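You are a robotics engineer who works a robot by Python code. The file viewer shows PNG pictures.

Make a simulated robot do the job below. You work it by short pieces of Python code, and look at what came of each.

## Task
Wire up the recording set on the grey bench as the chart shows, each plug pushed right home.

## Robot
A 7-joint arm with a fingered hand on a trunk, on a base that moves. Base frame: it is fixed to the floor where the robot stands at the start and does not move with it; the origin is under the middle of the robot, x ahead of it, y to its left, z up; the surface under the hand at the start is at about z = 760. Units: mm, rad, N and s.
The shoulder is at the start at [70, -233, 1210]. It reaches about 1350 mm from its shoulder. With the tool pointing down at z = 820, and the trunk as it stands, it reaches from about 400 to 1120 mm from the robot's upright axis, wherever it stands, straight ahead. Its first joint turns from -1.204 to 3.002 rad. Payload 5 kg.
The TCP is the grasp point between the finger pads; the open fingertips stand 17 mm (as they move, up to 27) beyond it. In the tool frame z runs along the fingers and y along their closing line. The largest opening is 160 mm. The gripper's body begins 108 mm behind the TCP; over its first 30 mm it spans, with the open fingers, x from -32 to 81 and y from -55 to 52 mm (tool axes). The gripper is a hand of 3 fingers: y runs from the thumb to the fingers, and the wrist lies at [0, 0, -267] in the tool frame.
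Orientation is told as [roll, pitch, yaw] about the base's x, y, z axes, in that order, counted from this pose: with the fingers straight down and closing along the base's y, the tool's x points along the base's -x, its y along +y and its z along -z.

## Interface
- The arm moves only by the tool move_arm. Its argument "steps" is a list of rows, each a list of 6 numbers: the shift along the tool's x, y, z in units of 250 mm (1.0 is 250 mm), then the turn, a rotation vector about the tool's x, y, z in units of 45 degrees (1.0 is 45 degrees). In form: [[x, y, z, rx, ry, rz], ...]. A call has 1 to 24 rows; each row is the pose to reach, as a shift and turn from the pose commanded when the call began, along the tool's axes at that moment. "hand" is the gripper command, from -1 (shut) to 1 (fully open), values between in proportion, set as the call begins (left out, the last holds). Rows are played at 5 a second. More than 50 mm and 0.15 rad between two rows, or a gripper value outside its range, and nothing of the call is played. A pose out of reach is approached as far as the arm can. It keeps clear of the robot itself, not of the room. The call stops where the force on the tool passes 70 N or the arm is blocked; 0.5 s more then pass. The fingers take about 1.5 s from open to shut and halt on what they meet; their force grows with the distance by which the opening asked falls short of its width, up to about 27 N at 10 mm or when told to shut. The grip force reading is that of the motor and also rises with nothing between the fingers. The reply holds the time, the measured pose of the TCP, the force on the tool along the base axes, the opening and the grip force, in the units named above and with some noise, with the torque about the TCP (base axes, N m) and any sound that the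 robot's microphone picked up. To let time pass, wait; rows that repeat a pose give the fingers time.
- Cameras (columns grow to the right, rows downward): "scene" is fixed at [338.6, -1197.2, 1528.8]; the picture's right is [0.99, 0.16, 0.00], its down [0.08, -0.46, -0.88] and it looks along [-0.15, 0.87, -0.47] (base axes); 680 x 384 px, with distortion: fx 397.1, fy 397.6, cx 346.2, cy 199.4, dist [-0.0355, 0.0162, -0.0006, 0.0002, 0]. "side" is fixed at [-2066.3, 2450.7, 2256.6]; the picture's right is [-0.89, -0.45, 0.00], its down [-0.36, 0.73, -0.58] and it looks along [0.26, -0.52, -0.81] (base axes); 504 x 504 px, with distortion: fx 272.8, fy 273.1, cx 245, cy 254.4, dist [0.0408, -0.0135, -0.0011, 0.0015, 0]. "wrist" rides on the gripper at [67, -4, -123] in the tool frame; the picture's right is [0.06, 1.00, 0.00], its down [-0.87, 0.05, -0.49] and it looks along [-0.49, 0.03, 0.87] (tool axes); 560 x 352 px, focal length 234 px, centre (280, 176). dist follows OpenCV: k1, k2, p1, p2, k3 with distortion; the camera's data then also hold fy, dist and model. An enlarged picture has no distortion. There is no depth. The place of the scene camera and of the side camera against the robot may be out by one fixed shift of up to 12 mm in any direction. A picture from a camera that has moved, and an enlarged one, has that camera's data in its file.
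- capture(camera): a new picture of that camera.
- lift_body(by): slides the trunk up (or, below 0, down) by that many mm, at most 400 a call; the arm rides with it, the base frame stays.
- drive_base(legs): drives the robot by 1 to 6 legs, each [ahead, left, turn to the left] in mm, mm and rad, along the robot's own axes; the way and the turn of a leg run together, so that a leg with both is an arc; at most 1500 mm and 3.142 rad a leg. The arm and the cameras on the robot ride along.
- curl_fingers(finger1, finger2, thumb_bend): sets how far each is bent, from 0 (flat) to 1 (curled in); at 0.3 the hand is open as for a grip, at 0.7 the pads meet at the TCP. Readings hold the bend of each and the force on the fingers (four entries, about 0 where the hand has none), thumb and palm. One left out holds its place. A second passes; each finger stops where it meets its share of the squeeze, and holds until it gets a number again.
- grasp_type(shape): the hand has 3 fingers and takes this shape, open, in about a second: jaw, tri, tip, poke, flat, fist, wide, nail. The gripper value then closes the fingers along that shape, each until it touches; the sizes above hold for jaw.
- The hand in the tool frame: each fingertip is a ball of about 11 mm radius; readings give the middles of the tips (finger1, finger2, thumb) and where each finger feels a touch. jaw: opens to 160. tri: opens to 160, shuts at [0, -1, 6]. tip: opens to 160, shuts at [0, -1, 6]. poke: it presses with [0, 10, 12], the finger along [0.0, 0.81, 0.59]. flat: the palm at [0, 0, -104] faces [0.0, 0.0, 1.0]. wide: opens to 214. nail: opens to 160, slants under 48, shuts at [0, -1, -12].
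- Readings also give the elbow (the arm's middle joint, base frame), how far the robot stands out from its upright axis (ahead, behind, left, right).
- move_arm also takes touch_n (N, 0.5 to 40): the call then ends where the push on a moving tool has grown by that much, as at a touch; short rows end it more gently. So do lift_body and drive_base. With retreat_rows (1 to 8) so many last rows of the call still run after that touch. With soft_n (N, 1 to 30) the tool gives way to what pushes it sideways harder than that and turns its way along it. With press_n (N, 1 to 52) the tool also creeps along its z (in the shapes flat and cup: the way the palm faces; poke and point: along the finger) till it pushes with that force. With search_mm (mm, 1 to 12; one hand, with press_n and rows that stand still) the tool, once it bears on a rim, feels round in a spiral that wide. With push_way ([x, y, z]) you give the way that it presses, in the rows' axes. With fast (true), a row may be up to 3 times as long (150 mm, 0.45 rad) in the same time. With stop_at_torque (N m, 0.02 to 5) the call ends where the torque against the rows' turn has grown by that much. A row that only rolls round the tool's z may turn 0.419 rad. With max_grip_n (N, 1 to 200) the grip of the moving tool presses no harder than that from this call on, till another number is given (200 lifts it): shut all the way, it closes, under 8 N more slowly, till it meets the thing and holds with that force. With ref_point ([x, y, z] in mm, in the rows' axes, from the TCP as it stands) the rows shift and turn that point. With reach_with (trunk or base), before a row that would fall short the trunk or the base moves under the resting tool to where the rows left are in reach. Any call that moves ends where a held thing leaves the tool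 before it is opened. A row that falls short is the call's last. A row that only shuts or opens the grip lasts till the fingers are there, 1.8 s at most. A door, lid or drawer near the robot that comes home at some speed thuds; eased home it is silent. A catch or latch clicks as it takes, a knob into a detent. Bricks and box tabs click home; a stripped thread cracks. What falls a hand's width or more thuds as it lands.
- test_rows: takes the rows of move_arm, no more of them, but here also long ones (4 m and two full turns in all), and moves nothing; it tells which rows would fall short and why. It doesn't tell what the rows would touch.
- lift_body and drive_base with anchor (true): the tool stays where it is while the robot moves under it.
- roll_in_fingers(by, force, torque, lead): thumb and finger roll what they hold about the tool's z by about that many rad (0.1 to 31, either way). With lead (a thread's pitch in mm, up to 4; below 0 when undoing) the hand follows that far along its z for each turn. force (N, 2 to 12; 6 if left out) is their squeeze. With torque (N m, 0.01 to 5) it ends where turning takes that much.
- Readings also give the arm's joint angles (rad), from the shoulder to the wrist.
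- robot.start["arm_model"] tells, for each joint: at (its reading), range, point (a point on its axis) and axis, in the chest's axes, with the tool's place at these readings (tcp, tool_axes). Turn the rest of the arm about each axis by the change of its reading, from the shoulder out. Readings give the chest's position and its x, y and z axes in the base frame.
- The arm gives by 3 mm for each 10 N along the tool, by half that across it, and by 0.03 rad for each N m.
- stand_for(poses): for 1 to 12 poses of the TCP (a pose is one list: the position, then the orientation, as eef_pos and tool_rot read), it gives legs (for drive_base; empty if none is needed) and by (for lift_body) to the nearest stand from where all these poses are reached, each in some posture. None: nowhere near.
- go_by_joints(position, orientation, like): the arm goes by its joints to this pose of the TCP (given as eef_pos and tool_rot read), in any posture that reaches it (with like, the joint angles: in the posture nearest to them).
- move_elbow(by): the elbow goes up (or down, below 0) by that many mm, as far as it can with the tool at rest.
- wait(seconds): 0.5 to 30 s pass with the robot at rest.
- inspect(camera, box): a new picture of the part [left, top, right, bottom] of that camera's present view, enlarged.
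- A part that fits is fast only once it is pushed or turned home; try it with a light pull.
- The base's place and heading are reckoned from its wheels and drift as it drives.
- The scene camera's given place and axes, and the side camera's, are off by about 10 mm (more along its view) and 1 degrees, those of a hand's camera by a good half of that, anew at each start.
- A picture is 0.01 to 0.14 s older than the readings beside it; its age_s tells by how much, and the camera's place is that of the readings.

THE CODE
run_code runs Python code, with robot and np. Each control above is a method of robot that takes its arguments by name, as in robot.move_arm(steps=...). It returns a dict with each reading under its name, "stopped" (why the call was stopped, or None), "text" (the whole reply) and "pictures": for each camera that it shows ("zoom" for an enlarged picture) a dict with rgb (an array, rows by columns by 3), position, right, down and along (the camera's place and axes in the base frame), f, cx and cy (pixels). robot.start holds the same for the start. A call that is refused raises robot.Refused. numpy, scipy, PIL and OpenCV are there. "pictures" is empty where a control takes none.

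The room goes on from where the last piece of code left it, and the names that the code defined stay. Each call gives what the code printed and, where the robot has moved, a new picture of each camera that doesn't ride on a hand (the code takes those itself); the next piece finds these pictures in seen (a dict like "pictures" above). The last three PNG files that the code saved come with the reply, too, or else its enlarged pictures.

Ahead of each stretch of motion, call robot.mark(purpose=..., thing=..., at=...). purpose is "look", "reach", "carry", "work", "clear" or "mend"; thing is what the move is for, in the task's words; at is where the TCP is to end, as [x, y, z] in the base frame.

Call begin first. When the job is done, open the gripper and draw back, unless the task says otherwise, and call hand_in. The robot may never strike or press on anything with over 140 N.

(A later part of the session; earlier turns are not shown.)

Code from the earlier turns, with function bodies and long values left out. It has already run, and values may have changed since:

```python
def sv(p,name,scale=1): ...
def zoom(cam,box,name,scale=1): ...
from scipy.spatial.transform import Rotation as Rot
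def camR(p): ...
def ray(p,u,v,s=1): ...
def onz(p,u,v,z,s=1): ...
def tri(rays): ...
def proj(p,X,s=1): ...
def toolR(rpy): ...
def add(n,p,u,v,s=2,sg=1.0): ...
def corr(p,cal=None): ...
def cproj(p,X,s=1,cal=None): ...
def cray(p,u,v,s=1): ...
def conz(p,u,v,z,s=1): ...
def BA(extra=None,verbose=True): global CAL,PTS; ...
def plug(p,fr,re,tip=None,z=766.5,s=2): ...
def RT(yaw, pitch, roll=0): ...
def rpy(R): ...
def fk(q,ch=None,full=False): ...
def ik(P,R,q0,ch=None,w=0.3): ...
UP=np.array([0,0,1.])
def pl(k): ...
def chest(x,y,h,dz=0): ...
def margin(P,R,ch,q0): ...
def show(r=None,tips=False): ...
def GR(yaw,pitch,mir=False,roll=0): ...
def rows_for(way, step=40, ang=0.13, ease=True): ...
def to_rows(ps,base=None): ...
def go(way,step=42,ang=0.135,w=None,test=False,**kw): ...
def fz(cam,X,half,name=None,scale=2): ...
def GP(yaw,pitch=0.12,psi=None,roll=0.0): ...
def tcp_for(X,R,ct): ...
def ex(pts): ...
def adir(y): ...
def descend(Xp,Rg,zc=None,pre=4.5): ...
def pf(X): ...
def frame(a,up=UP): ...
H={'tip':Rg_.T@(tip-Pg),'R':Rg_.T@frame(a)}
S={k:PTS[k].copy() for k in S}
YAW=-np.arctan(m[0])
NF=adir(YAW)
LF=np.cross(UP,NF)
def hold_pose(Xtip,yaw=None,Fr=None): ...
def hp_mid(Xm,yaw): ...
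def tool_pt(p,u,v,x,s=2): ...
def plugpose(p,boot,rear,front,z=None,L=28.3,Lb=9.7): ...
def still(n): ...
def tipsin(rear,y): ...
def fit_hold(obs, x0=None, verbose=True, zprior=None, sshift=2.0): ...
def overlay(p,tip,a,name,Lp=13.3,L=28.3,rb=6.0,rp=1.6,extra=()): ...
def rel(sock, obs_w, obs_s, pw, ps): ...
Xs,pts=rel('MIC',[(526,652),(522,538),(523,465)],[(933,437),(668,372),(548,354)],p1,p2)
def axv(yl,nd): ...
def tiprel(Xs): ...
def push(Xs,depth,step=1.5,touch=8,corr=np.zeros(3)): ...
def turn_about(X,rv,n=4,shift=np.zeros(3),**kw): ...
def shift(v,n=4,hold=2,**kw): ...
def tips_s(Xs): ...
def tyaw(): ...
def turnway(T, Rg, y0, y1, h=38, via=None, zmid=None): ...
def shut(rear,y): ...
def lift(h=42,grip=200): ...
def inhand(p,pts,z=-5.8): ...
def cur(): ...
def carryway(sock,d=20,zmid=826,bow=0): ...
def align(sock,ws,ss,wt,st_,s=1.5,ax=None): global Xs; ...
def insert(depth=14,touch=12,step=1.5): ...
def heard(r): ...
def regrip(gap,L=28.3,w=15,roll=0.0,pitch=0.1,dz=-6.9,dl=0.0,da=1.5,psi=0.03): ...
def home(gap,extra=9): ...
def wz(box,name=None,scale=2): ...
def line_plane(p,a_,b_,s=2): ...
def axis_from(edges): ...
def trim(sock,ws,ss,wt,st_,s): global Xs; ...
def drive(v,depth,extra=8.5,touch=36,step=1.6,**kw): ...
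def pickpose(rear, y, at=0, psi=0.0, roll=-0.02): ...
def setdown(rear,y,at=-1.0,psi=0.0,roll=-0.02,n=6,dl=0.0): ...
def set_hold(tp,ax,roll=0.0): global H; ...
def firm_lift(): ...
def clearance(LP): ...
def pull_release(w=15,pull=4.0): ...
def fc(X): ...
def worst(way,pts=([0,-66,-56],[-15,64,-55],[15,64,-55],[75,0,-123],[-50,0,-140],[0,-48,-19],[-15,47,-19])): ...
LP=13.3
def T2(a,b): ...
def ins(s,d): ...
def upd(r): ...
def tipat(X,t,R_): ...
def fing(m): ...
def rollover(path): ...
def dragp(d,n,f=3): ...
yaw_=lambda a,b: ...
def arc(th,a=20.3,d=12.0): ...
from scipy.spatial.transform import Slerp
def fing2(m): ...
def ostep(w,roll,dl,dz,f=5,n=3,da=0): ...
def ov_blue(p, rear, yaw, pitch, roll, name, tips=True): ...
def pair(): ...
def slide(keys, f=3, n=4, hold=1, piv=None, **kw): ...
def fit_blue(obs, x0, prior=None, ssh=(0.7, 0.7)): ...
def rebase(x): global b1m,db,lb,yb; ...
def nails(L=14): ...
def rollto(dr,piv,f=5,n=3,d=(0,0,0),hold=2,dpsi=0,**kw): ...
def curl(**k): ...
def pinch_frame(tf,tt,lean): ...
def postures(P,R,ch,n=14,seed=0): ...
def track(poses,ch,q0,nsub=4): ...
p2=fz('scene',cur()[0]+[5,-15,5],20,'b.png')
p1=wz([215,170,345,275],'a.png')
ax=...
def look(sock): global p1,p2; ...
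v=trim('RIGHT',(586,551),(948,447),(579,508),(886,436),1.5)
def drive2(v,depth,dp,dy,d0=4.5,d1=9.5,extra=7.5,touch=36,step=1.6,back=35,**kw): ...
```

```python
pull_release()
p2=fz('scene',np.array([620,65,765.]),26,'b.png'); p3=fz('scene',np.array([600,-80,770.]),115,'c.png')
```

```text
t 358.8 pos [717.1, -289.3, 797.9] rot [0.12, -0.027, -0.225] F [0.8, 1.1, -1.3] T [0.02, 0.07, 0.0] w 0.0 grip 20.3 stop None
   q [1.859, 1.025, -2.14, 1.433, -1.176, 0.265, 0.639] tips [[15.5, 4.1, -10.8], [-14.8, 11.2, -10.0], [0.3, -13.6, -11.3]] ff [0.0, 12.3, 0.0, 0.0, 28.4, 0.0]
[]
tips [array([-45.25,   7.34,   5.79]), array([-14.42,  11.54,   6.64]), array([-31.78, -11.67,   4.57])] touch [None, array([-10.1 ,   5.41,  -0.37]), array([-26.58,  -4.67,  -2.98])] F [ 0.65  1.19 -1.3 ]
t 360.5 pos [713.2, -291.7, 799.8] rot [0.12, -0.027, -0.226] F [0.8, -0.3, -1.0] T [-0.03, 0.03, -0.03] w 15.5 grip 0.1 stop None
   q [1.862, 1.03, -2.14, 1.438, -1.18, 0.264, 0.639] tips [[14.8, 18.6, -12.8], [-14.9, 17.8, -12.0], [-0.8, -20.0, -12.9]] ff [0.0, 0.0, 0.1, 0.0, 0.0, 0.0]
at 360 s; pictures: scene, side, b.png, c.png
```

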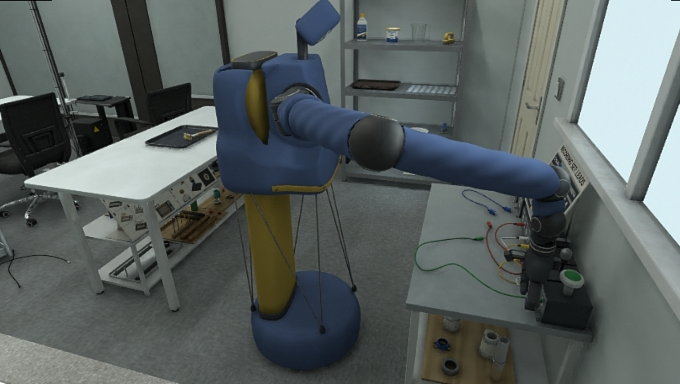

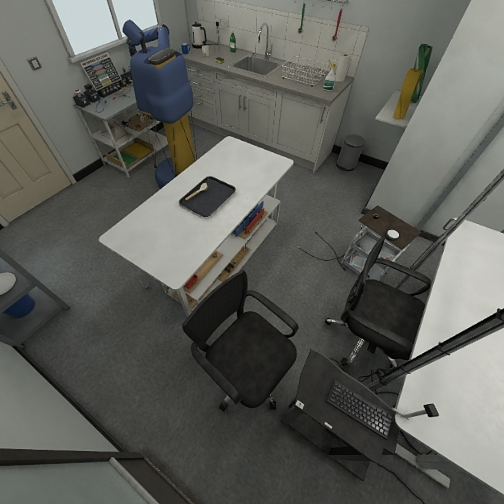

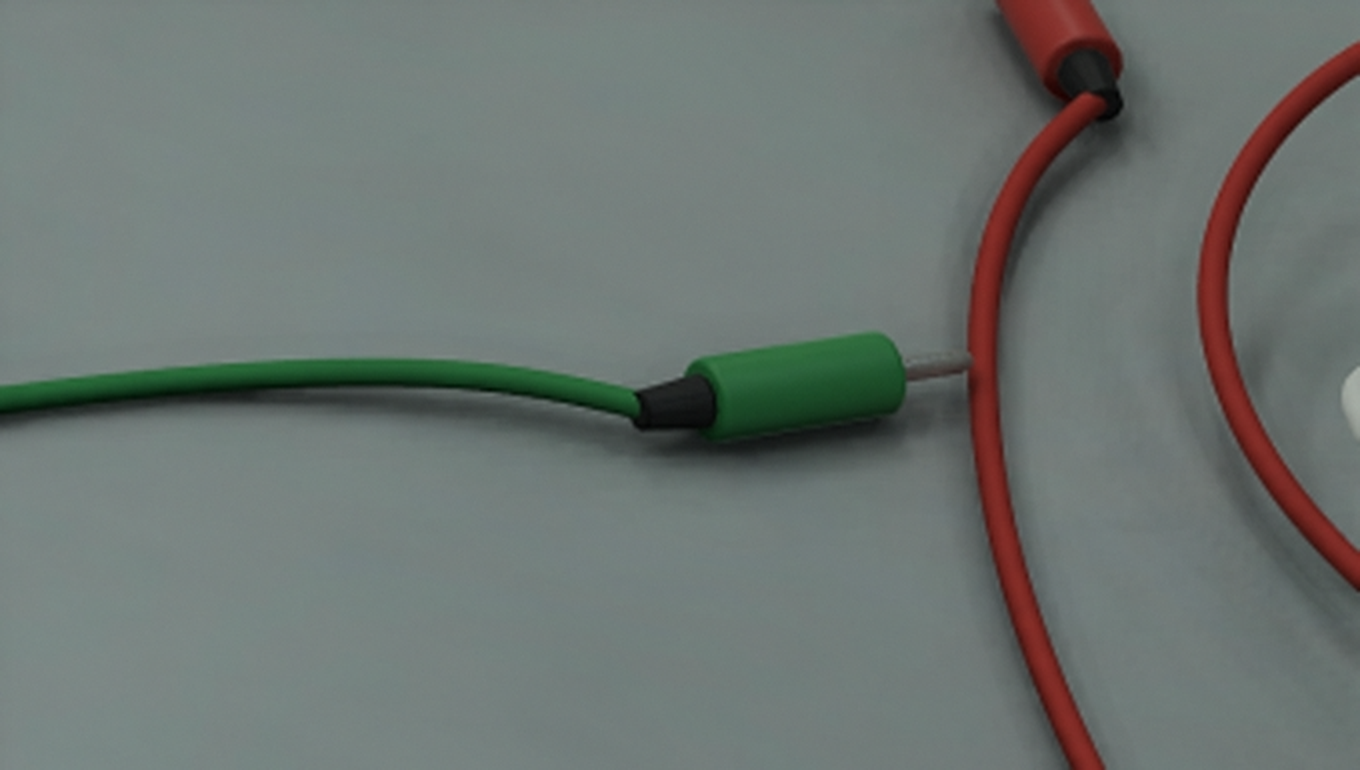

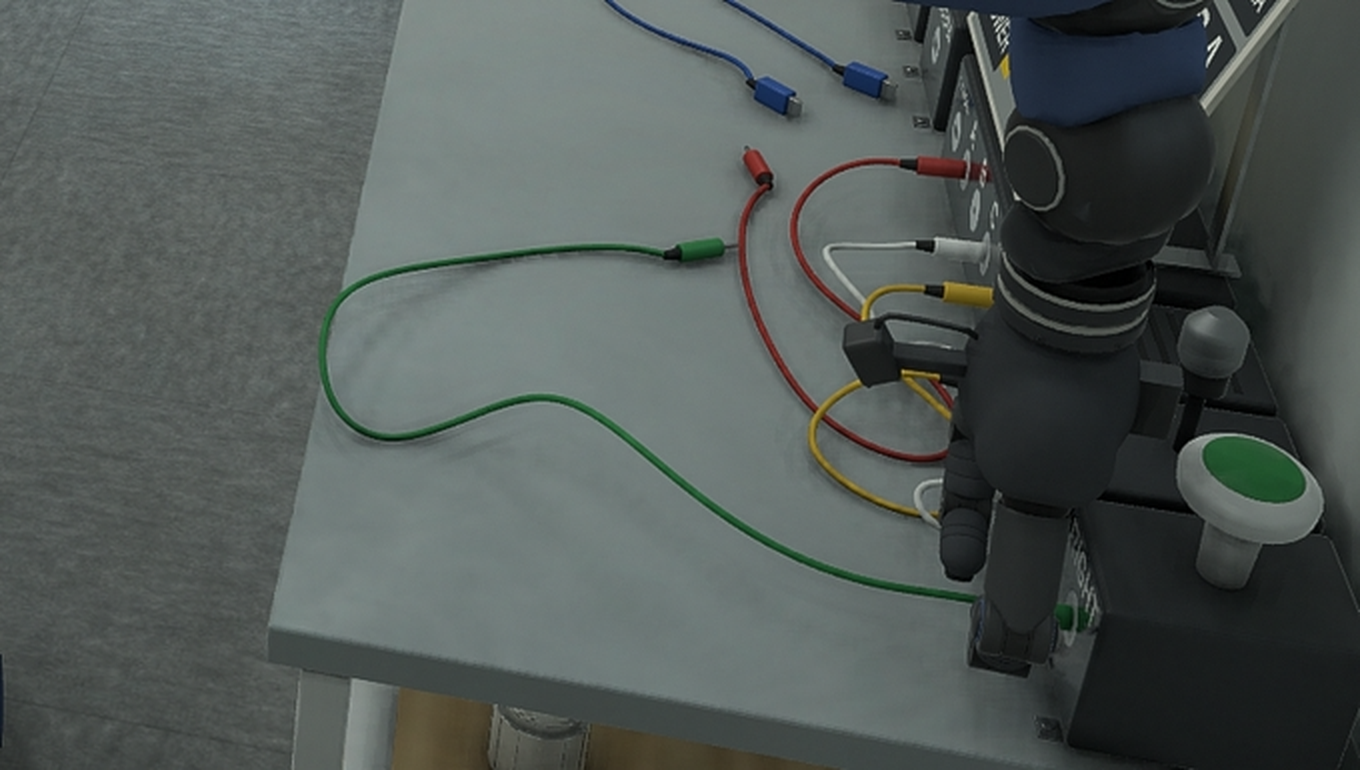

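```python
rear,y=plugpose(p2,(643,410),(710,399),(888,372)); rear=rear-[3,0,0]
T,Rg=pickpose(rear,y,-1.5,0,-0.045); P,R=cur()
way=[(P-6*NF+[0,0,22],R),(P-45*NF+[0,15,48],R),(np.array([625,-60,835.]),Slerp([0,1],Rot.from_matrix([R,Rg]))(0.7).as_matrix()),(T+[0,0,26],Rg)]
worst(way); go(way,test=True)
go(way[:1],w=18,step=22)
robot.mark(purpose='reach',thing='green plug',at=list(T))
go(way[1:],w=22)
p1=wz([200,100,370,230],'a.png'); p2=fz('scene',S['RIGHT']-20*NF,18,'b.png')
```

```text
rear [623.18  65.88 765.3 ] yaw 23.0 boot 10.5 body 27.7
least gap (centre) 15.3 [-15, 47, -19] [ 734.77 -247.74  832.18]
11 every row is in reach
fingertips at the last pose, as now bent (base frame): [[599.0, 74.0, 797.0], [627.0, 86.0, 797.0], [628.0, 45.0, 800.0]]
t 361.3 pos [708.4, -290.7, 821.9] rot [0.12, -0.027, -0.226] F [-0.6, -0.2, 0.7] T [0.01, 0.03, -0.01] w 17.0 grip 0.2 stop None
   q [1.892, 1.045, -2.128, 1.461, -1.216, 0.264, 0.642] tips [[15.1, 19.1, -11.8], [-15.0, 19.3, -12.1], [-0.3, -21.1, -13.4]] ff [0.0, 0.0, 0.0, 0.0, 0.0, 0.0]
t 363.7 pos [620.5, 63.3, 785.8] rot [-0.05, 0.003, 0.4] F [-0.6, 1.0, 0.0] T [0.02, 0.02, -0.01] w 20.7 grip 0.1 stop None
   q [1.833, 0.679, -2.082, 1.923, -1.218, 0.037, 0.808] tips [[14.7, 20.7, -11.9], [-15.3, 21.2, -10.7], [-0.6, -22.9, -12.9]] ff [0.0, 0.0, 0.0, 0.0, 0.0, 0.0]
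at 364 s; pictures: scene, side, a.png, b.png
```

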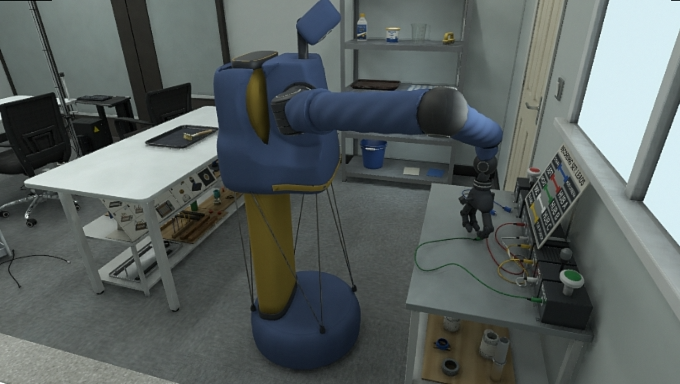

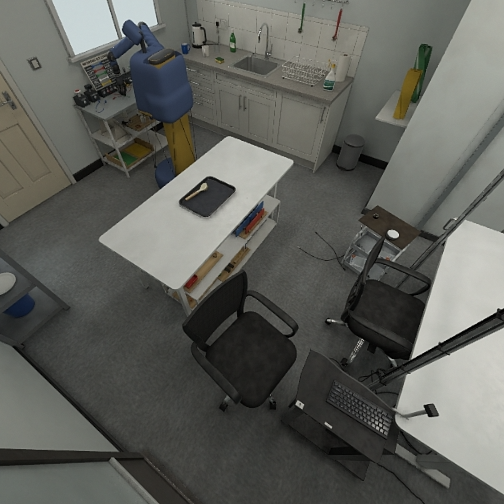

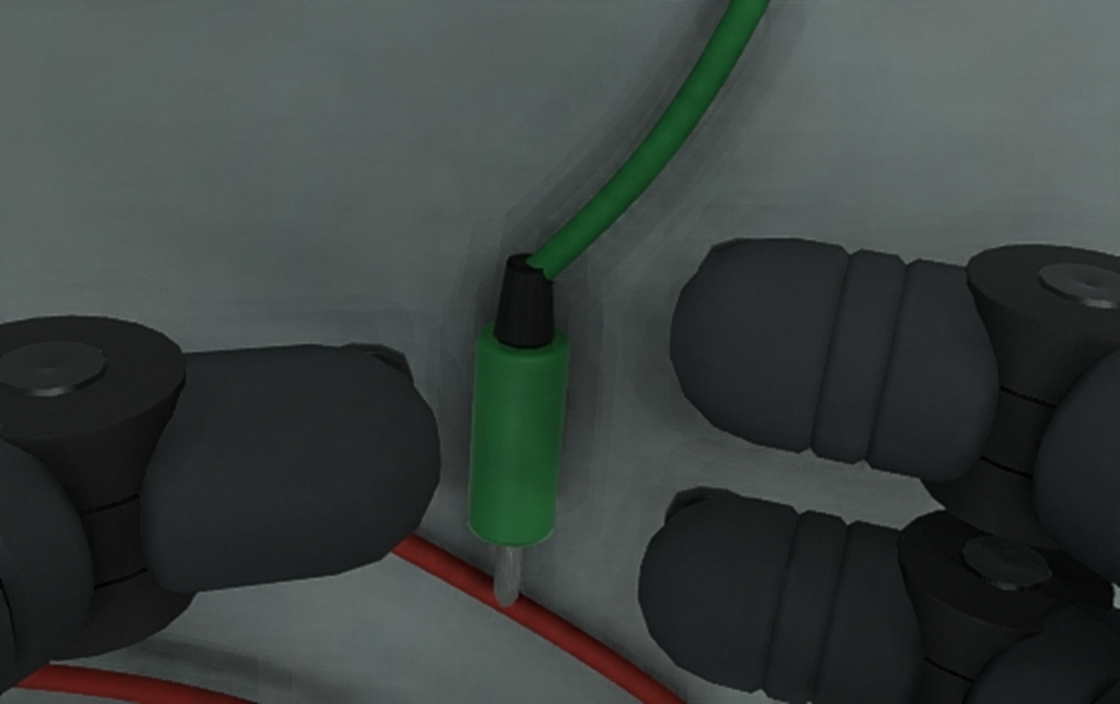

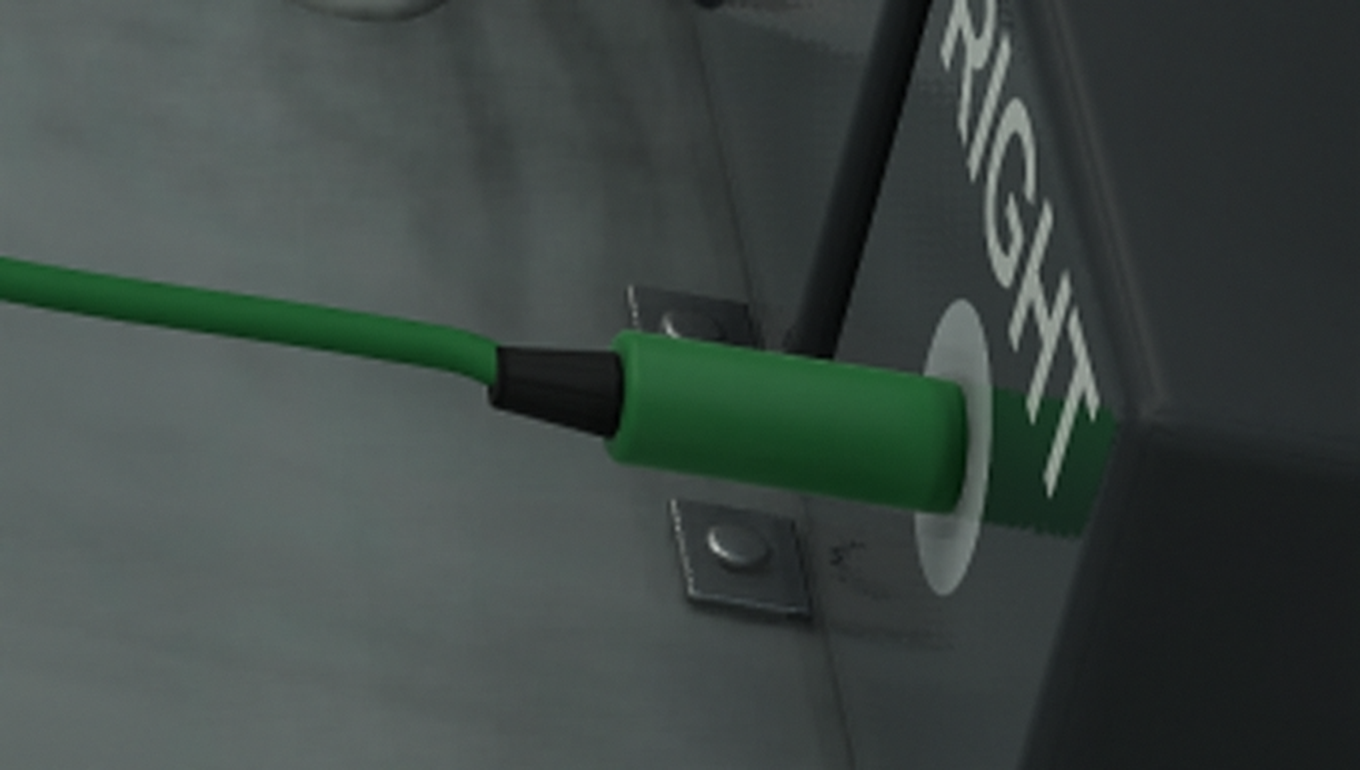

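```python
rear,y=plugpose(p1,(529,264),(523,341),(511,526))
setdown(rear,y,at=-1.2,roll=-0.04,n=5)
p1=wz([200,110,370,240],'a.png')
```

```text
rear [622.73  64.83 765.3 ] yaw 22.8 boot 10.4 body 28.1
t 364.6 pos [623.8, 60.3, 761.8] rot [-0.033, -0.002, 0.397] F [0.5, -1.2, 0.1] T [-0.01, 0.01, 0.01] w 20.7 grip 0.0 stop None
   q [1.796, 0.688, -2.084, 1.904, -1.19, 0.016, 0.785] tips [[14.7, 20.7, -11.9], [-15.3, 21.2, -10.7], [-0.6, -22.9, -12.9]] ff [0.1, 0.0, 0.0, 0.0, 0.0, 0.0]
t 365.7 pos [622.2, 60.8, 759.6] rot [-0.031, -0.002, 0.397] F [0.8, -0.9, 3.1] T [0.04, 0.01, 0.01] w 20.8 grip 0.0 stop None
   q [1.791, 0.686, -2.084, 1.902, -1.187, 0.012, 0.784] tips [[14.7, 20.7, -11.9], [-14.9, 21.3, -12.0], [-0.6, -22.9, -12.9]] ff [1.5, 1.5, 0.0, 0.0, 0.1, 0.0]
tips (along,left,height) [array([-16.18,  22.31,  10.93]), array([13.42, 22.88, 11.08]), array([ -0.94, -21.26,  13.32])] touch [array([-16.66,  22.49,   0.72]), array([13.34, 22.08,  1.5 ]), None]
at 366 s; pictures: scene, side, a.png
```

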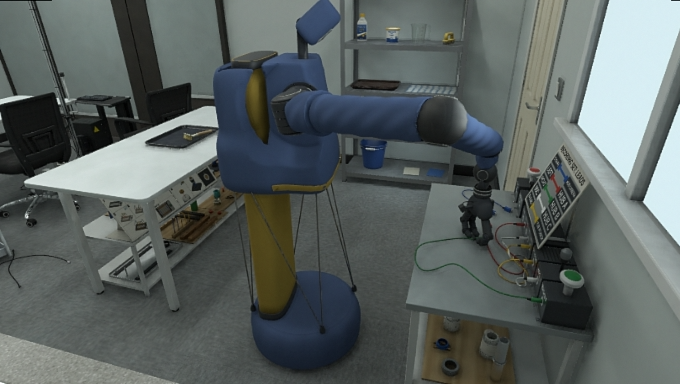

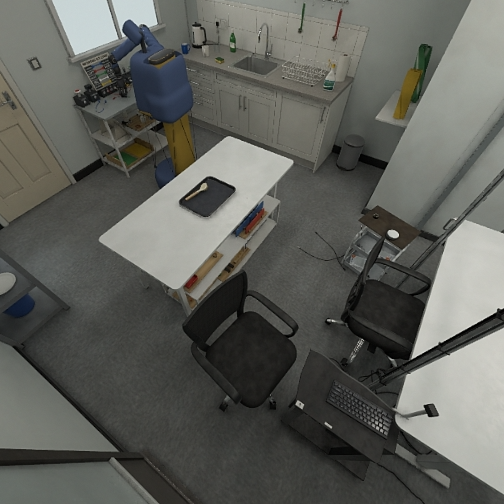

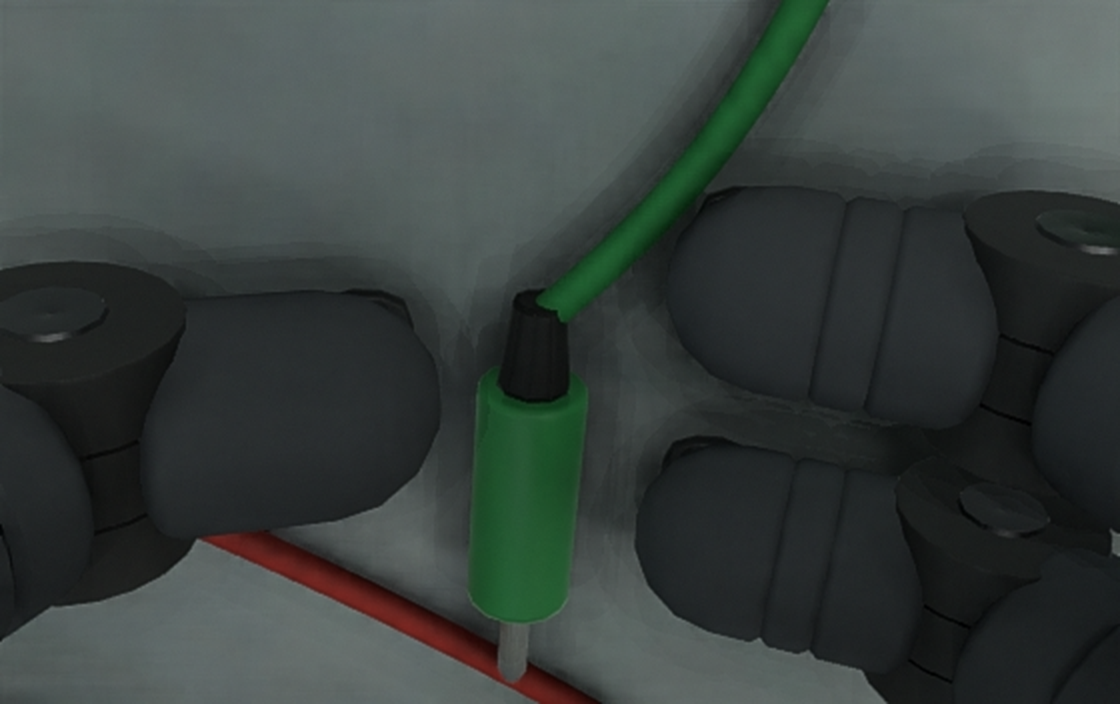

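```python
shut(rear,y)
robot.mark(purpose='carry',thing='green plug',at=list(S['B']-46*NF))
firm_lift()
p1=wz([200,110,370,240],'a.png'); p2=fz('scene',cur()[0]+[15,5,5],20,'b.png')
```

```text
t 367.6 pos [622.7, 60.6, 759.4] rot [-0.031, -0.002, 0.397] F [0.2, 0.5, 1.5] T [0.04, -0.02, 0.01] w 5.2 grip 3.7 stop None
   q [1.791, 0.686, -2.084, 1.904, -1.187, 0.012, 0.785] tips [[14.9, 6.1, -12.1], [-15.0, 15.3, -11.7], [0.0, -17.2, -12.5]] ff [0.5, 2.7, 0.0, 0.0, 3.3, 0.0]
tips (along,left,height) [array([-16.07,   7.49,  11.21]), array([13.83, 16.66, 10.61]), array([ -1.19, -15.79,  12.4 ])] touch [array([-16.04,   7.63,   0.1 ]), array([15.45, 10.4 ,  5.71]), array([ 0.33, -6.82,  8.42])]
t 369.3 pos [622.5, 61.6, 771.0] rot [-0.033, -0.002, 0.397] F [-0.9, 0.4, 0.4] T [0.02, -0.02, -0.03] w 1.2 grip 10.9 stop None
   q [1.805, 0.691, -2.075, 1.909, -1.201, 0.023, 0.787] tips [[15.5, 4.8, -12.2], [-15.2, 13.9, -12.5], [-0.3, -15.2, -13.1]] ff [0.0, 4.8, 0.0, 0.0, 8.9, 0.1]
[None, [-17.5, 5.3, -7.1], [-2.3, -6.8, -6.3]]
at 369 s; pictures: scene, side, a.png, b.png
```

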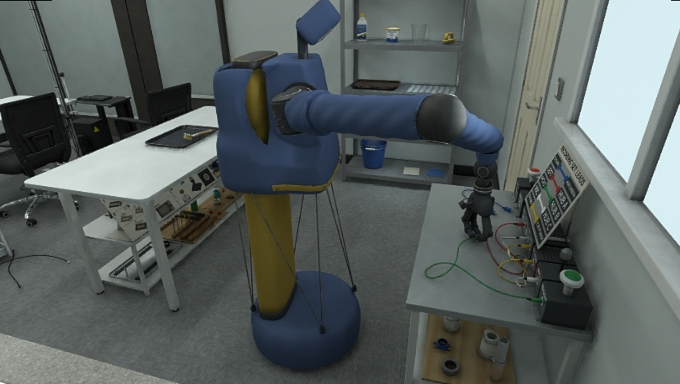

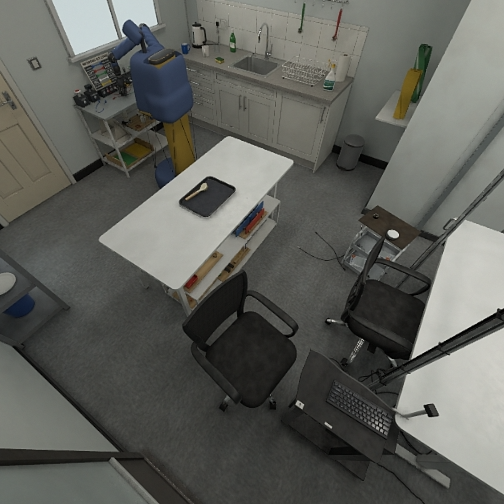

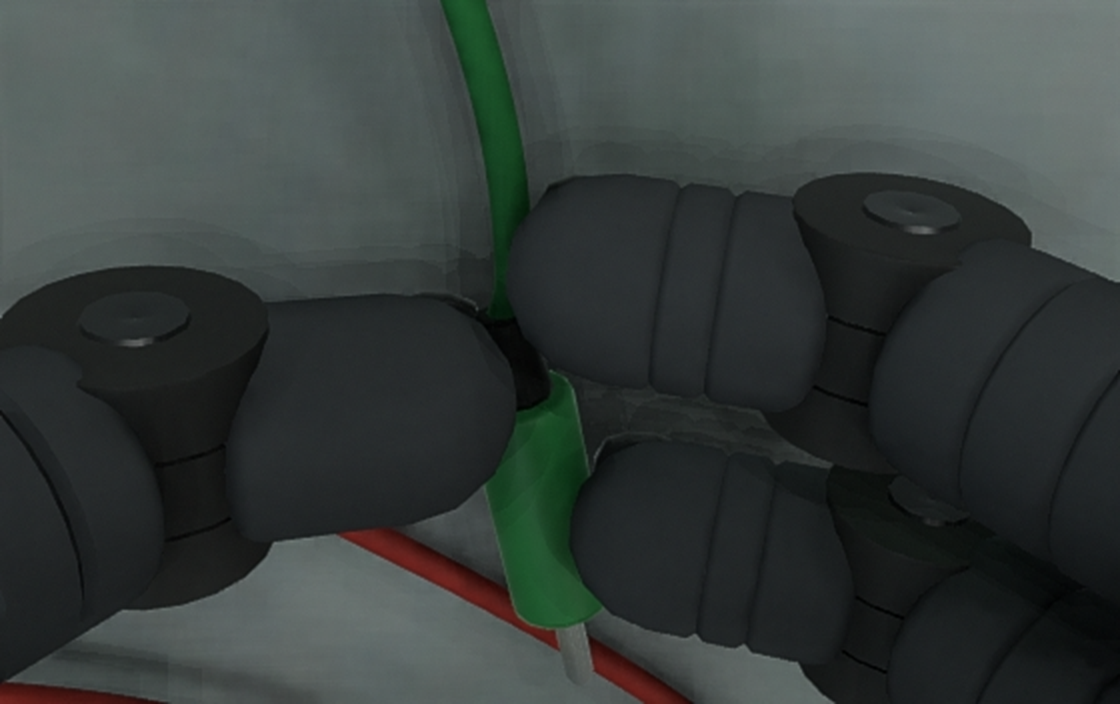

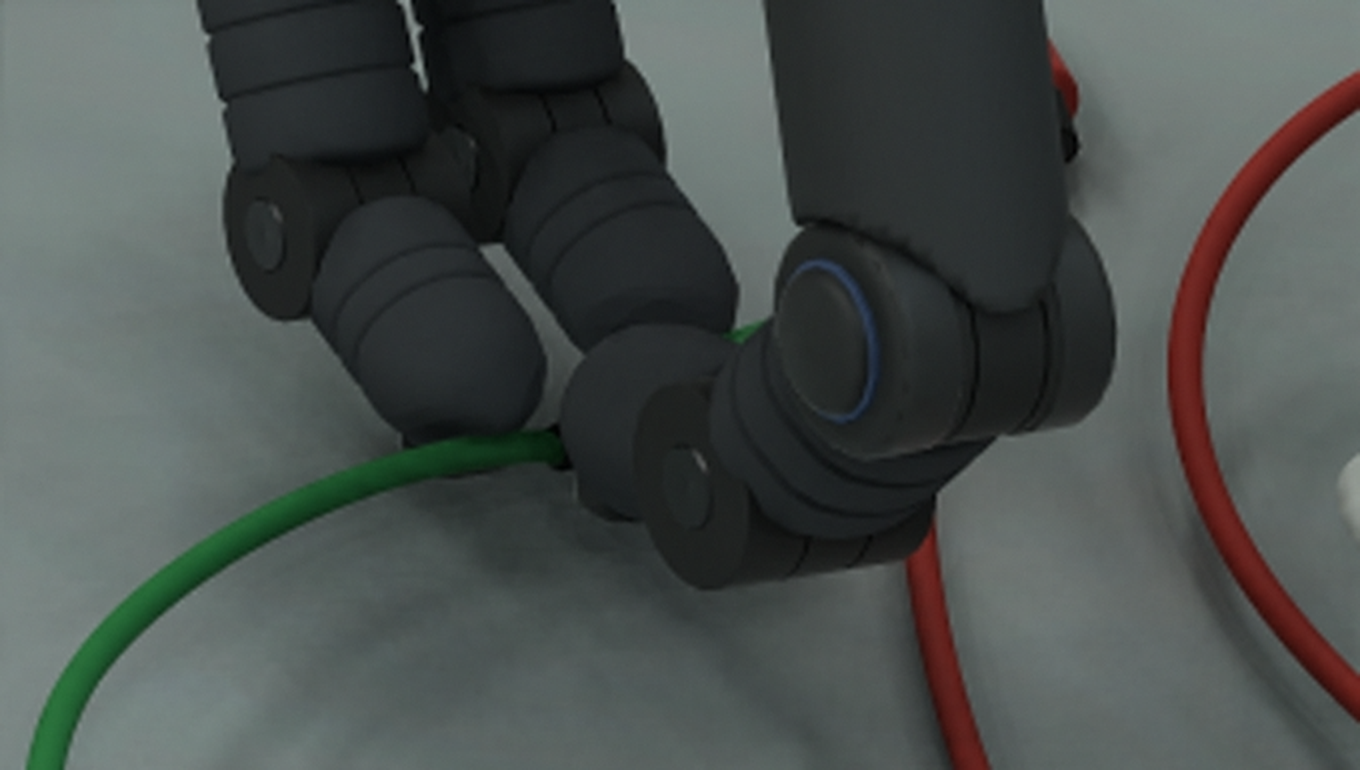

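```python
tp,ax=fit_hold([(p1,579,675,1.5),(p1,560,598,LP),(p1,520,401,LP+28.3),(p1,497,325,LP+38)],zprior=(LP+25,-6.8,0.7))
P,R=cur(); overlay(p1,P+R@tp,R@ax,'a.png'); print('rear in hand',tp-(LP+28.3)*ax)
for ro in (0,0.04,0.08):
    set_hold(tp,ax,ro); Xs=S['B'].copy(); clearance(LP)
```

```text
tip [-43.56   7.13  -6.34] yaw(left) 14.2  nose-down 0.6 scene shift [0. 0.] res [-0.32 -0.76  0.73  1.06 -1.15  0.2   0.73 -0.48  0.    0.    0.06]
rear in hand [-3.23 -3.08 -6.8 ]
at home [array([-6.94, 36.94, 11.94]), array([-3.15, 53.42, 46.48]), array([-40.5 , -34.51,  11.57]), array([-44.58,  12.24,   5.23]), array([-12.59,  13.53,   5.88]), array([-34.19, -11.03,   6.24])]
at home [array([-6.94, 36.43, 13.41]), array([-3.15, 51.52, 48.58]), array([-40.5 , -34.94,  10.18]), array([-44.58,  12.02,   5.71]), array([-12.59,  13.28,   6.41]), array([-34.19, -11.27,   5.79])]
at home [array([-6.94, 35.87, 14.85]), array([-3.15, 49.53, 50.61]), array([-40.5 , -35.32,   8.78]), array([-44.58,  11.78,   6.19]), array([-12.59,  13.01,   6.94]), array([-34.19, -11.49,   5.34])]
at 369 s; pictures: a.png
```

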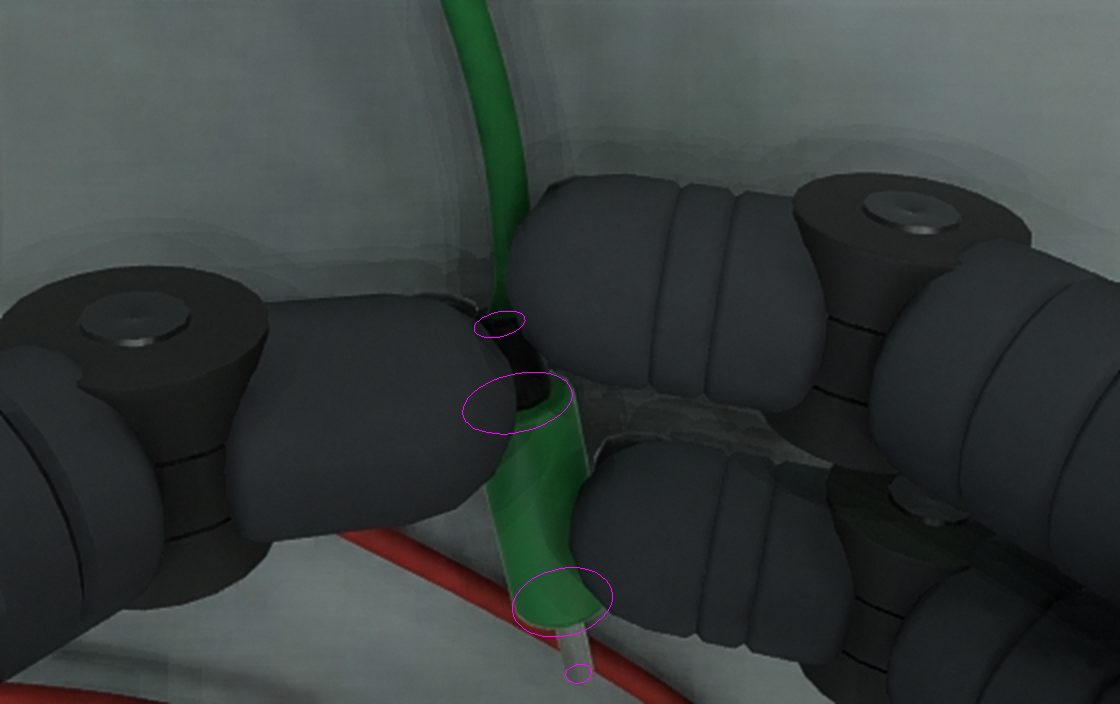

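```python
set_hold(tp,ax,0.03); P,R=cur()
way=[(P+[2,0,24],R),hp_mid(S['B']-100*NF+[0,0,19],YAW+0.22),hp_mid(S['B']-68*NF+[0,0,9],YAW+0.03),hold_pose(S['B']-16*NF)]
worst(way); go(way,test=True)
go(way,step=28,ang=0.11)
p1=wz([215,165,345,270],'a.png'); p2=fz('scene',S['B']-20*NF,18,'b.png')
```

```text
least gap (centre) 29.8 [-15, 64, -55] [771.06 145.09 851.89]
7 every row is in reach
fingertips at the last pose, as now bent (base frame): [[724.0, 97.0, 806.0], [755.0, 95.0, 807.0], [731.0, 73.0, 807.0]]
t 371.6 pos [737.6, 87.0, 793.5] rot [0.036, -0.004, -0.375] F [0.3, 0.1, 0.8] T [0.0, -0.01, 0.0] w 0.0 grip 10.9 stop None
   q [1.747, 0.602, -1.967, 1.613, -1.23, 0.129, 1.386] tips [[14.7, 4.2, -10.6], [-15.4, 12.8, -11.4], [-0.3, -15.2, -13.1]] ff [0.0, 7.0, 0.0, 0.0, 12.4, 0.0]
at 372 s; pictures: scene, side, a.png, b.png
```

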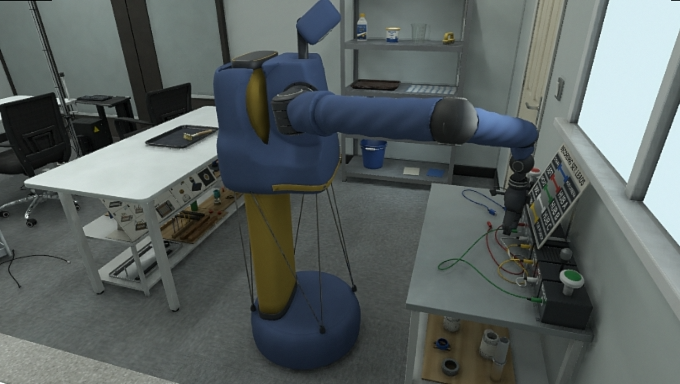

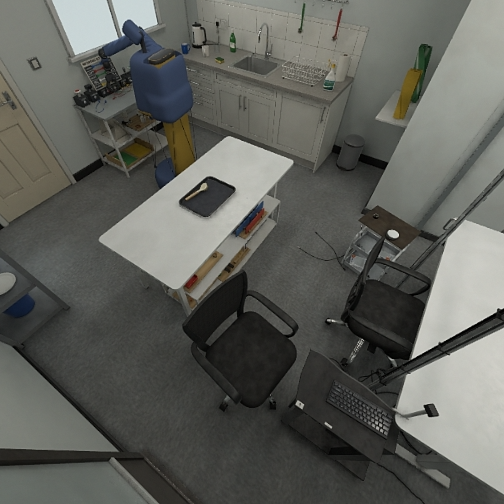

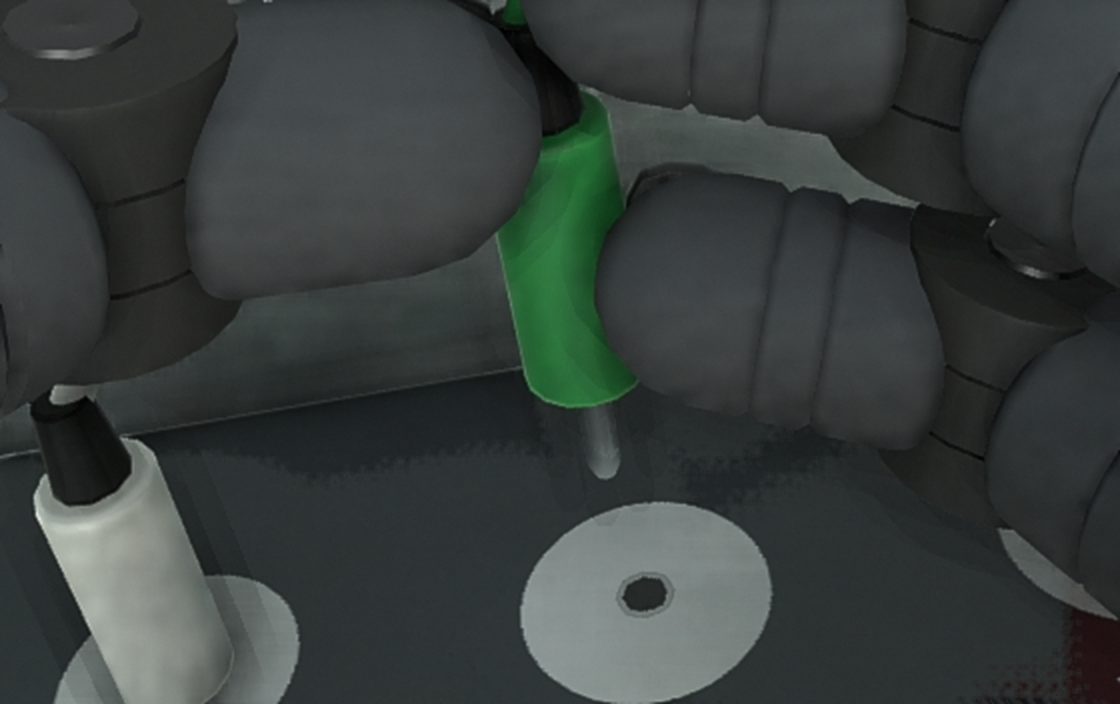

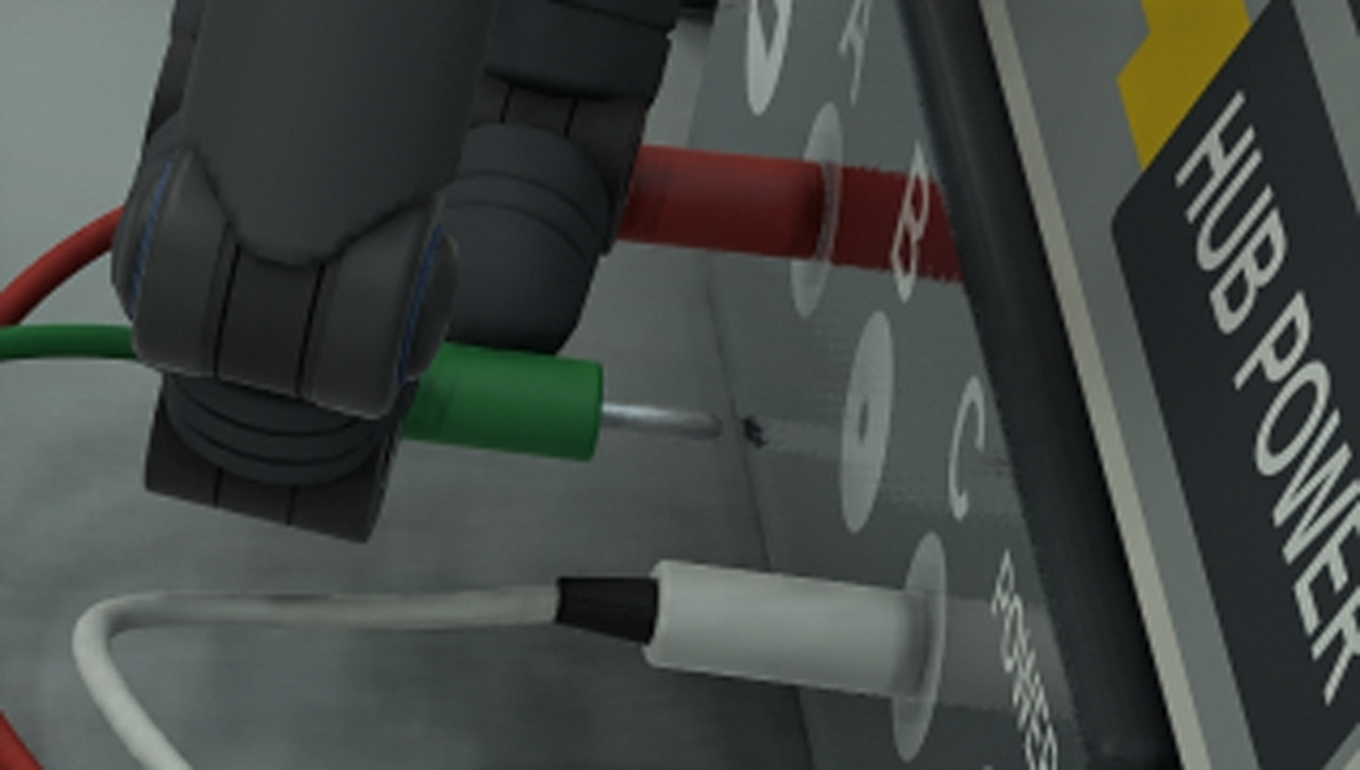

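```python
ax=axis_from([(p1,(497,238),(528,385)),(p1,(608,115),(624,205)),(p2,(442,343),(600,362)),(p2,(403,438),(592,461)),(p2,(604,412),(709,426))])
align('B',(645,594),(865,421),(604,464),(709,426),1.5,ax); clearance(LP)
go([hold_pose(Xs-9*NF),hold_pose(Xs-3*NF)],step=6); look('B')
```

```text
axis left/up deg [-1.34  1.26]
in hand yaw 12.9 nose-down -0.5
socket [793.12  80.25 802.56] off map [-0.04 -0.81  1.03] [0.31 0.31]
  rel [-16.48  -1.38  -2.49] [0.15 0.15]
tip in hand [-43.56   7.13  -6.34] -> [-43.2    5.81  -6.53]
at home [array([-6.91, 37.28, 13.29]), array([-2.8 , 52.81, 48.23]), array([-38.79, -34.91,  11.42]), array([-43.46,  11.18,   4.94]), array([-12.2 ,  12.85,   5.5 ]), array([-33.13, -11.13,   6.68])]
t 372.8 pos [747.9, 85.6, 798.4] rot [0.024, 0.012, -0.352] F [-0.1, 0.1, 0.2] T [0.05, 0.02, -0.02] w 0.0 grip 10.7 stop None
   q [1.751, 0.578, -1.972, 1.562, -1.25, 0.164, 1.333] tips [[14.7, 4.2, -10.6], [-15.4, 12.8, -11.4], [0.0, -14.9, -12.4]] ff [0.0, 6.0, 0.1, 0.0, 11.1, 0.1]
at 373 s; pictures: scene, side, a.png, b.png
```

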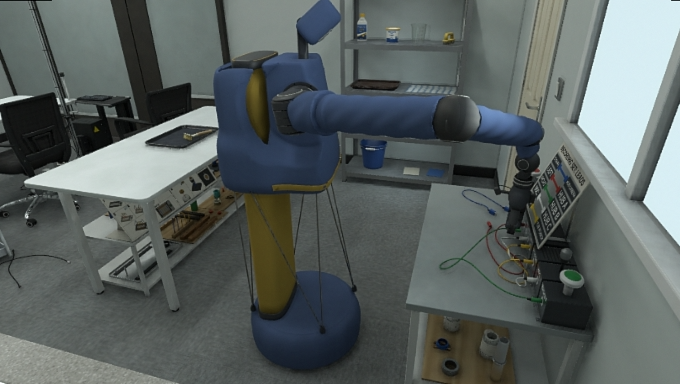

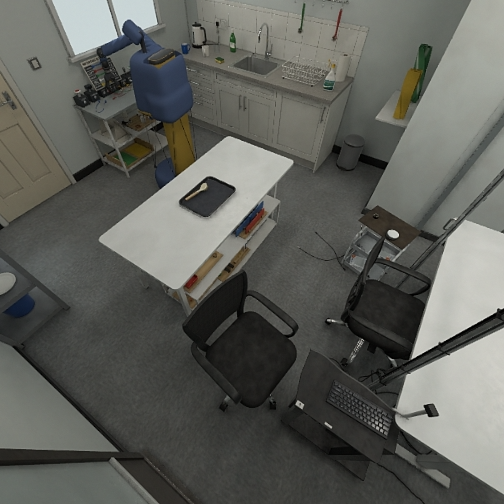

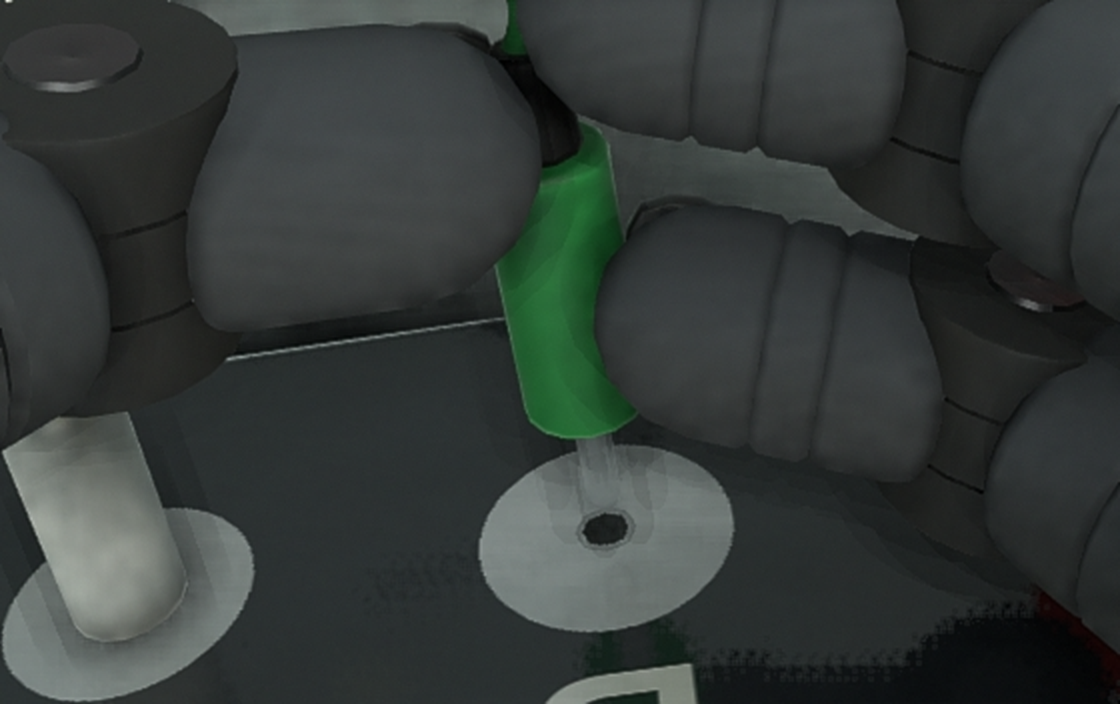

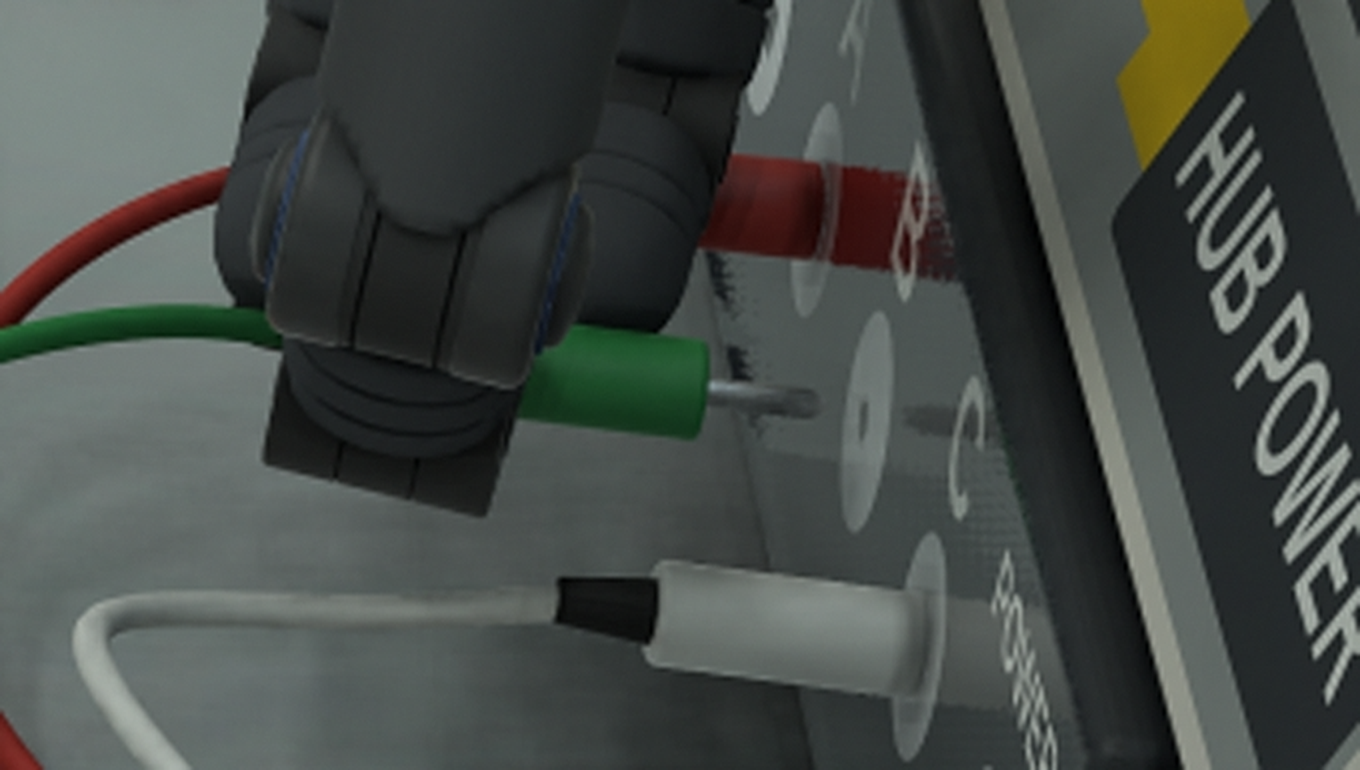

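```python
v=trim('B',(605,528),(865,421),(602,497),(808,404),1.5); print(v)
robot.mark(purpose='work',thing='green plug into hub B',at=list(cur()[0]+18*NF))
r=drive2(v,LP,0.10,0.10,hand=-1,max_grip_n=200); look('B')
```

```text
socket [792.51  79.42 802.66] off map [-0.54 -1.71  1.13] [0.17 0.17]
  rel [-6.03  0.36  1.38] [0.43 0.43]
[-4.53  0.36  1.38]
t 376.6 pos [766.9, 82.7, 795.8] rot [0.037, -0.082, -0.251] F [-22.1, 0.3, 1.7] T [-0.03, -0.15, 0.01] w 0.0 grip 27.3 stop None
   q [1.759, 0.583, -1.997, 1.58, -1.189, 0.084, 1.244] tips [[14.7, 4.2, -10.6], [-15.4, 11.8, -11.1], [-0.4, -13.5, -12.5]] ff [1.5, 15.2, 0.1, 0.1, 33.9, 0.0]
tip rel [14.35  4.17  2.97] axis left/up deg [5.86 5.56] F [-21.96  -2.54   1.7 ]
tips [array([-43.24,   9.77,   2.46]), array([-12.61,  13.64,   5.7 ]), array([-30.57,  -9.68,   4.96])] touch [array([-37.82,   3.65,  -2.45]), array([-9.14,  5.92, -1.23]), array([-25.83,  -3.17,  -1.09])] F [-21.96  -2.54   1.7 ]
['heard: snap']
at 377 s; pictures: scene, side, a.png, b.png
```

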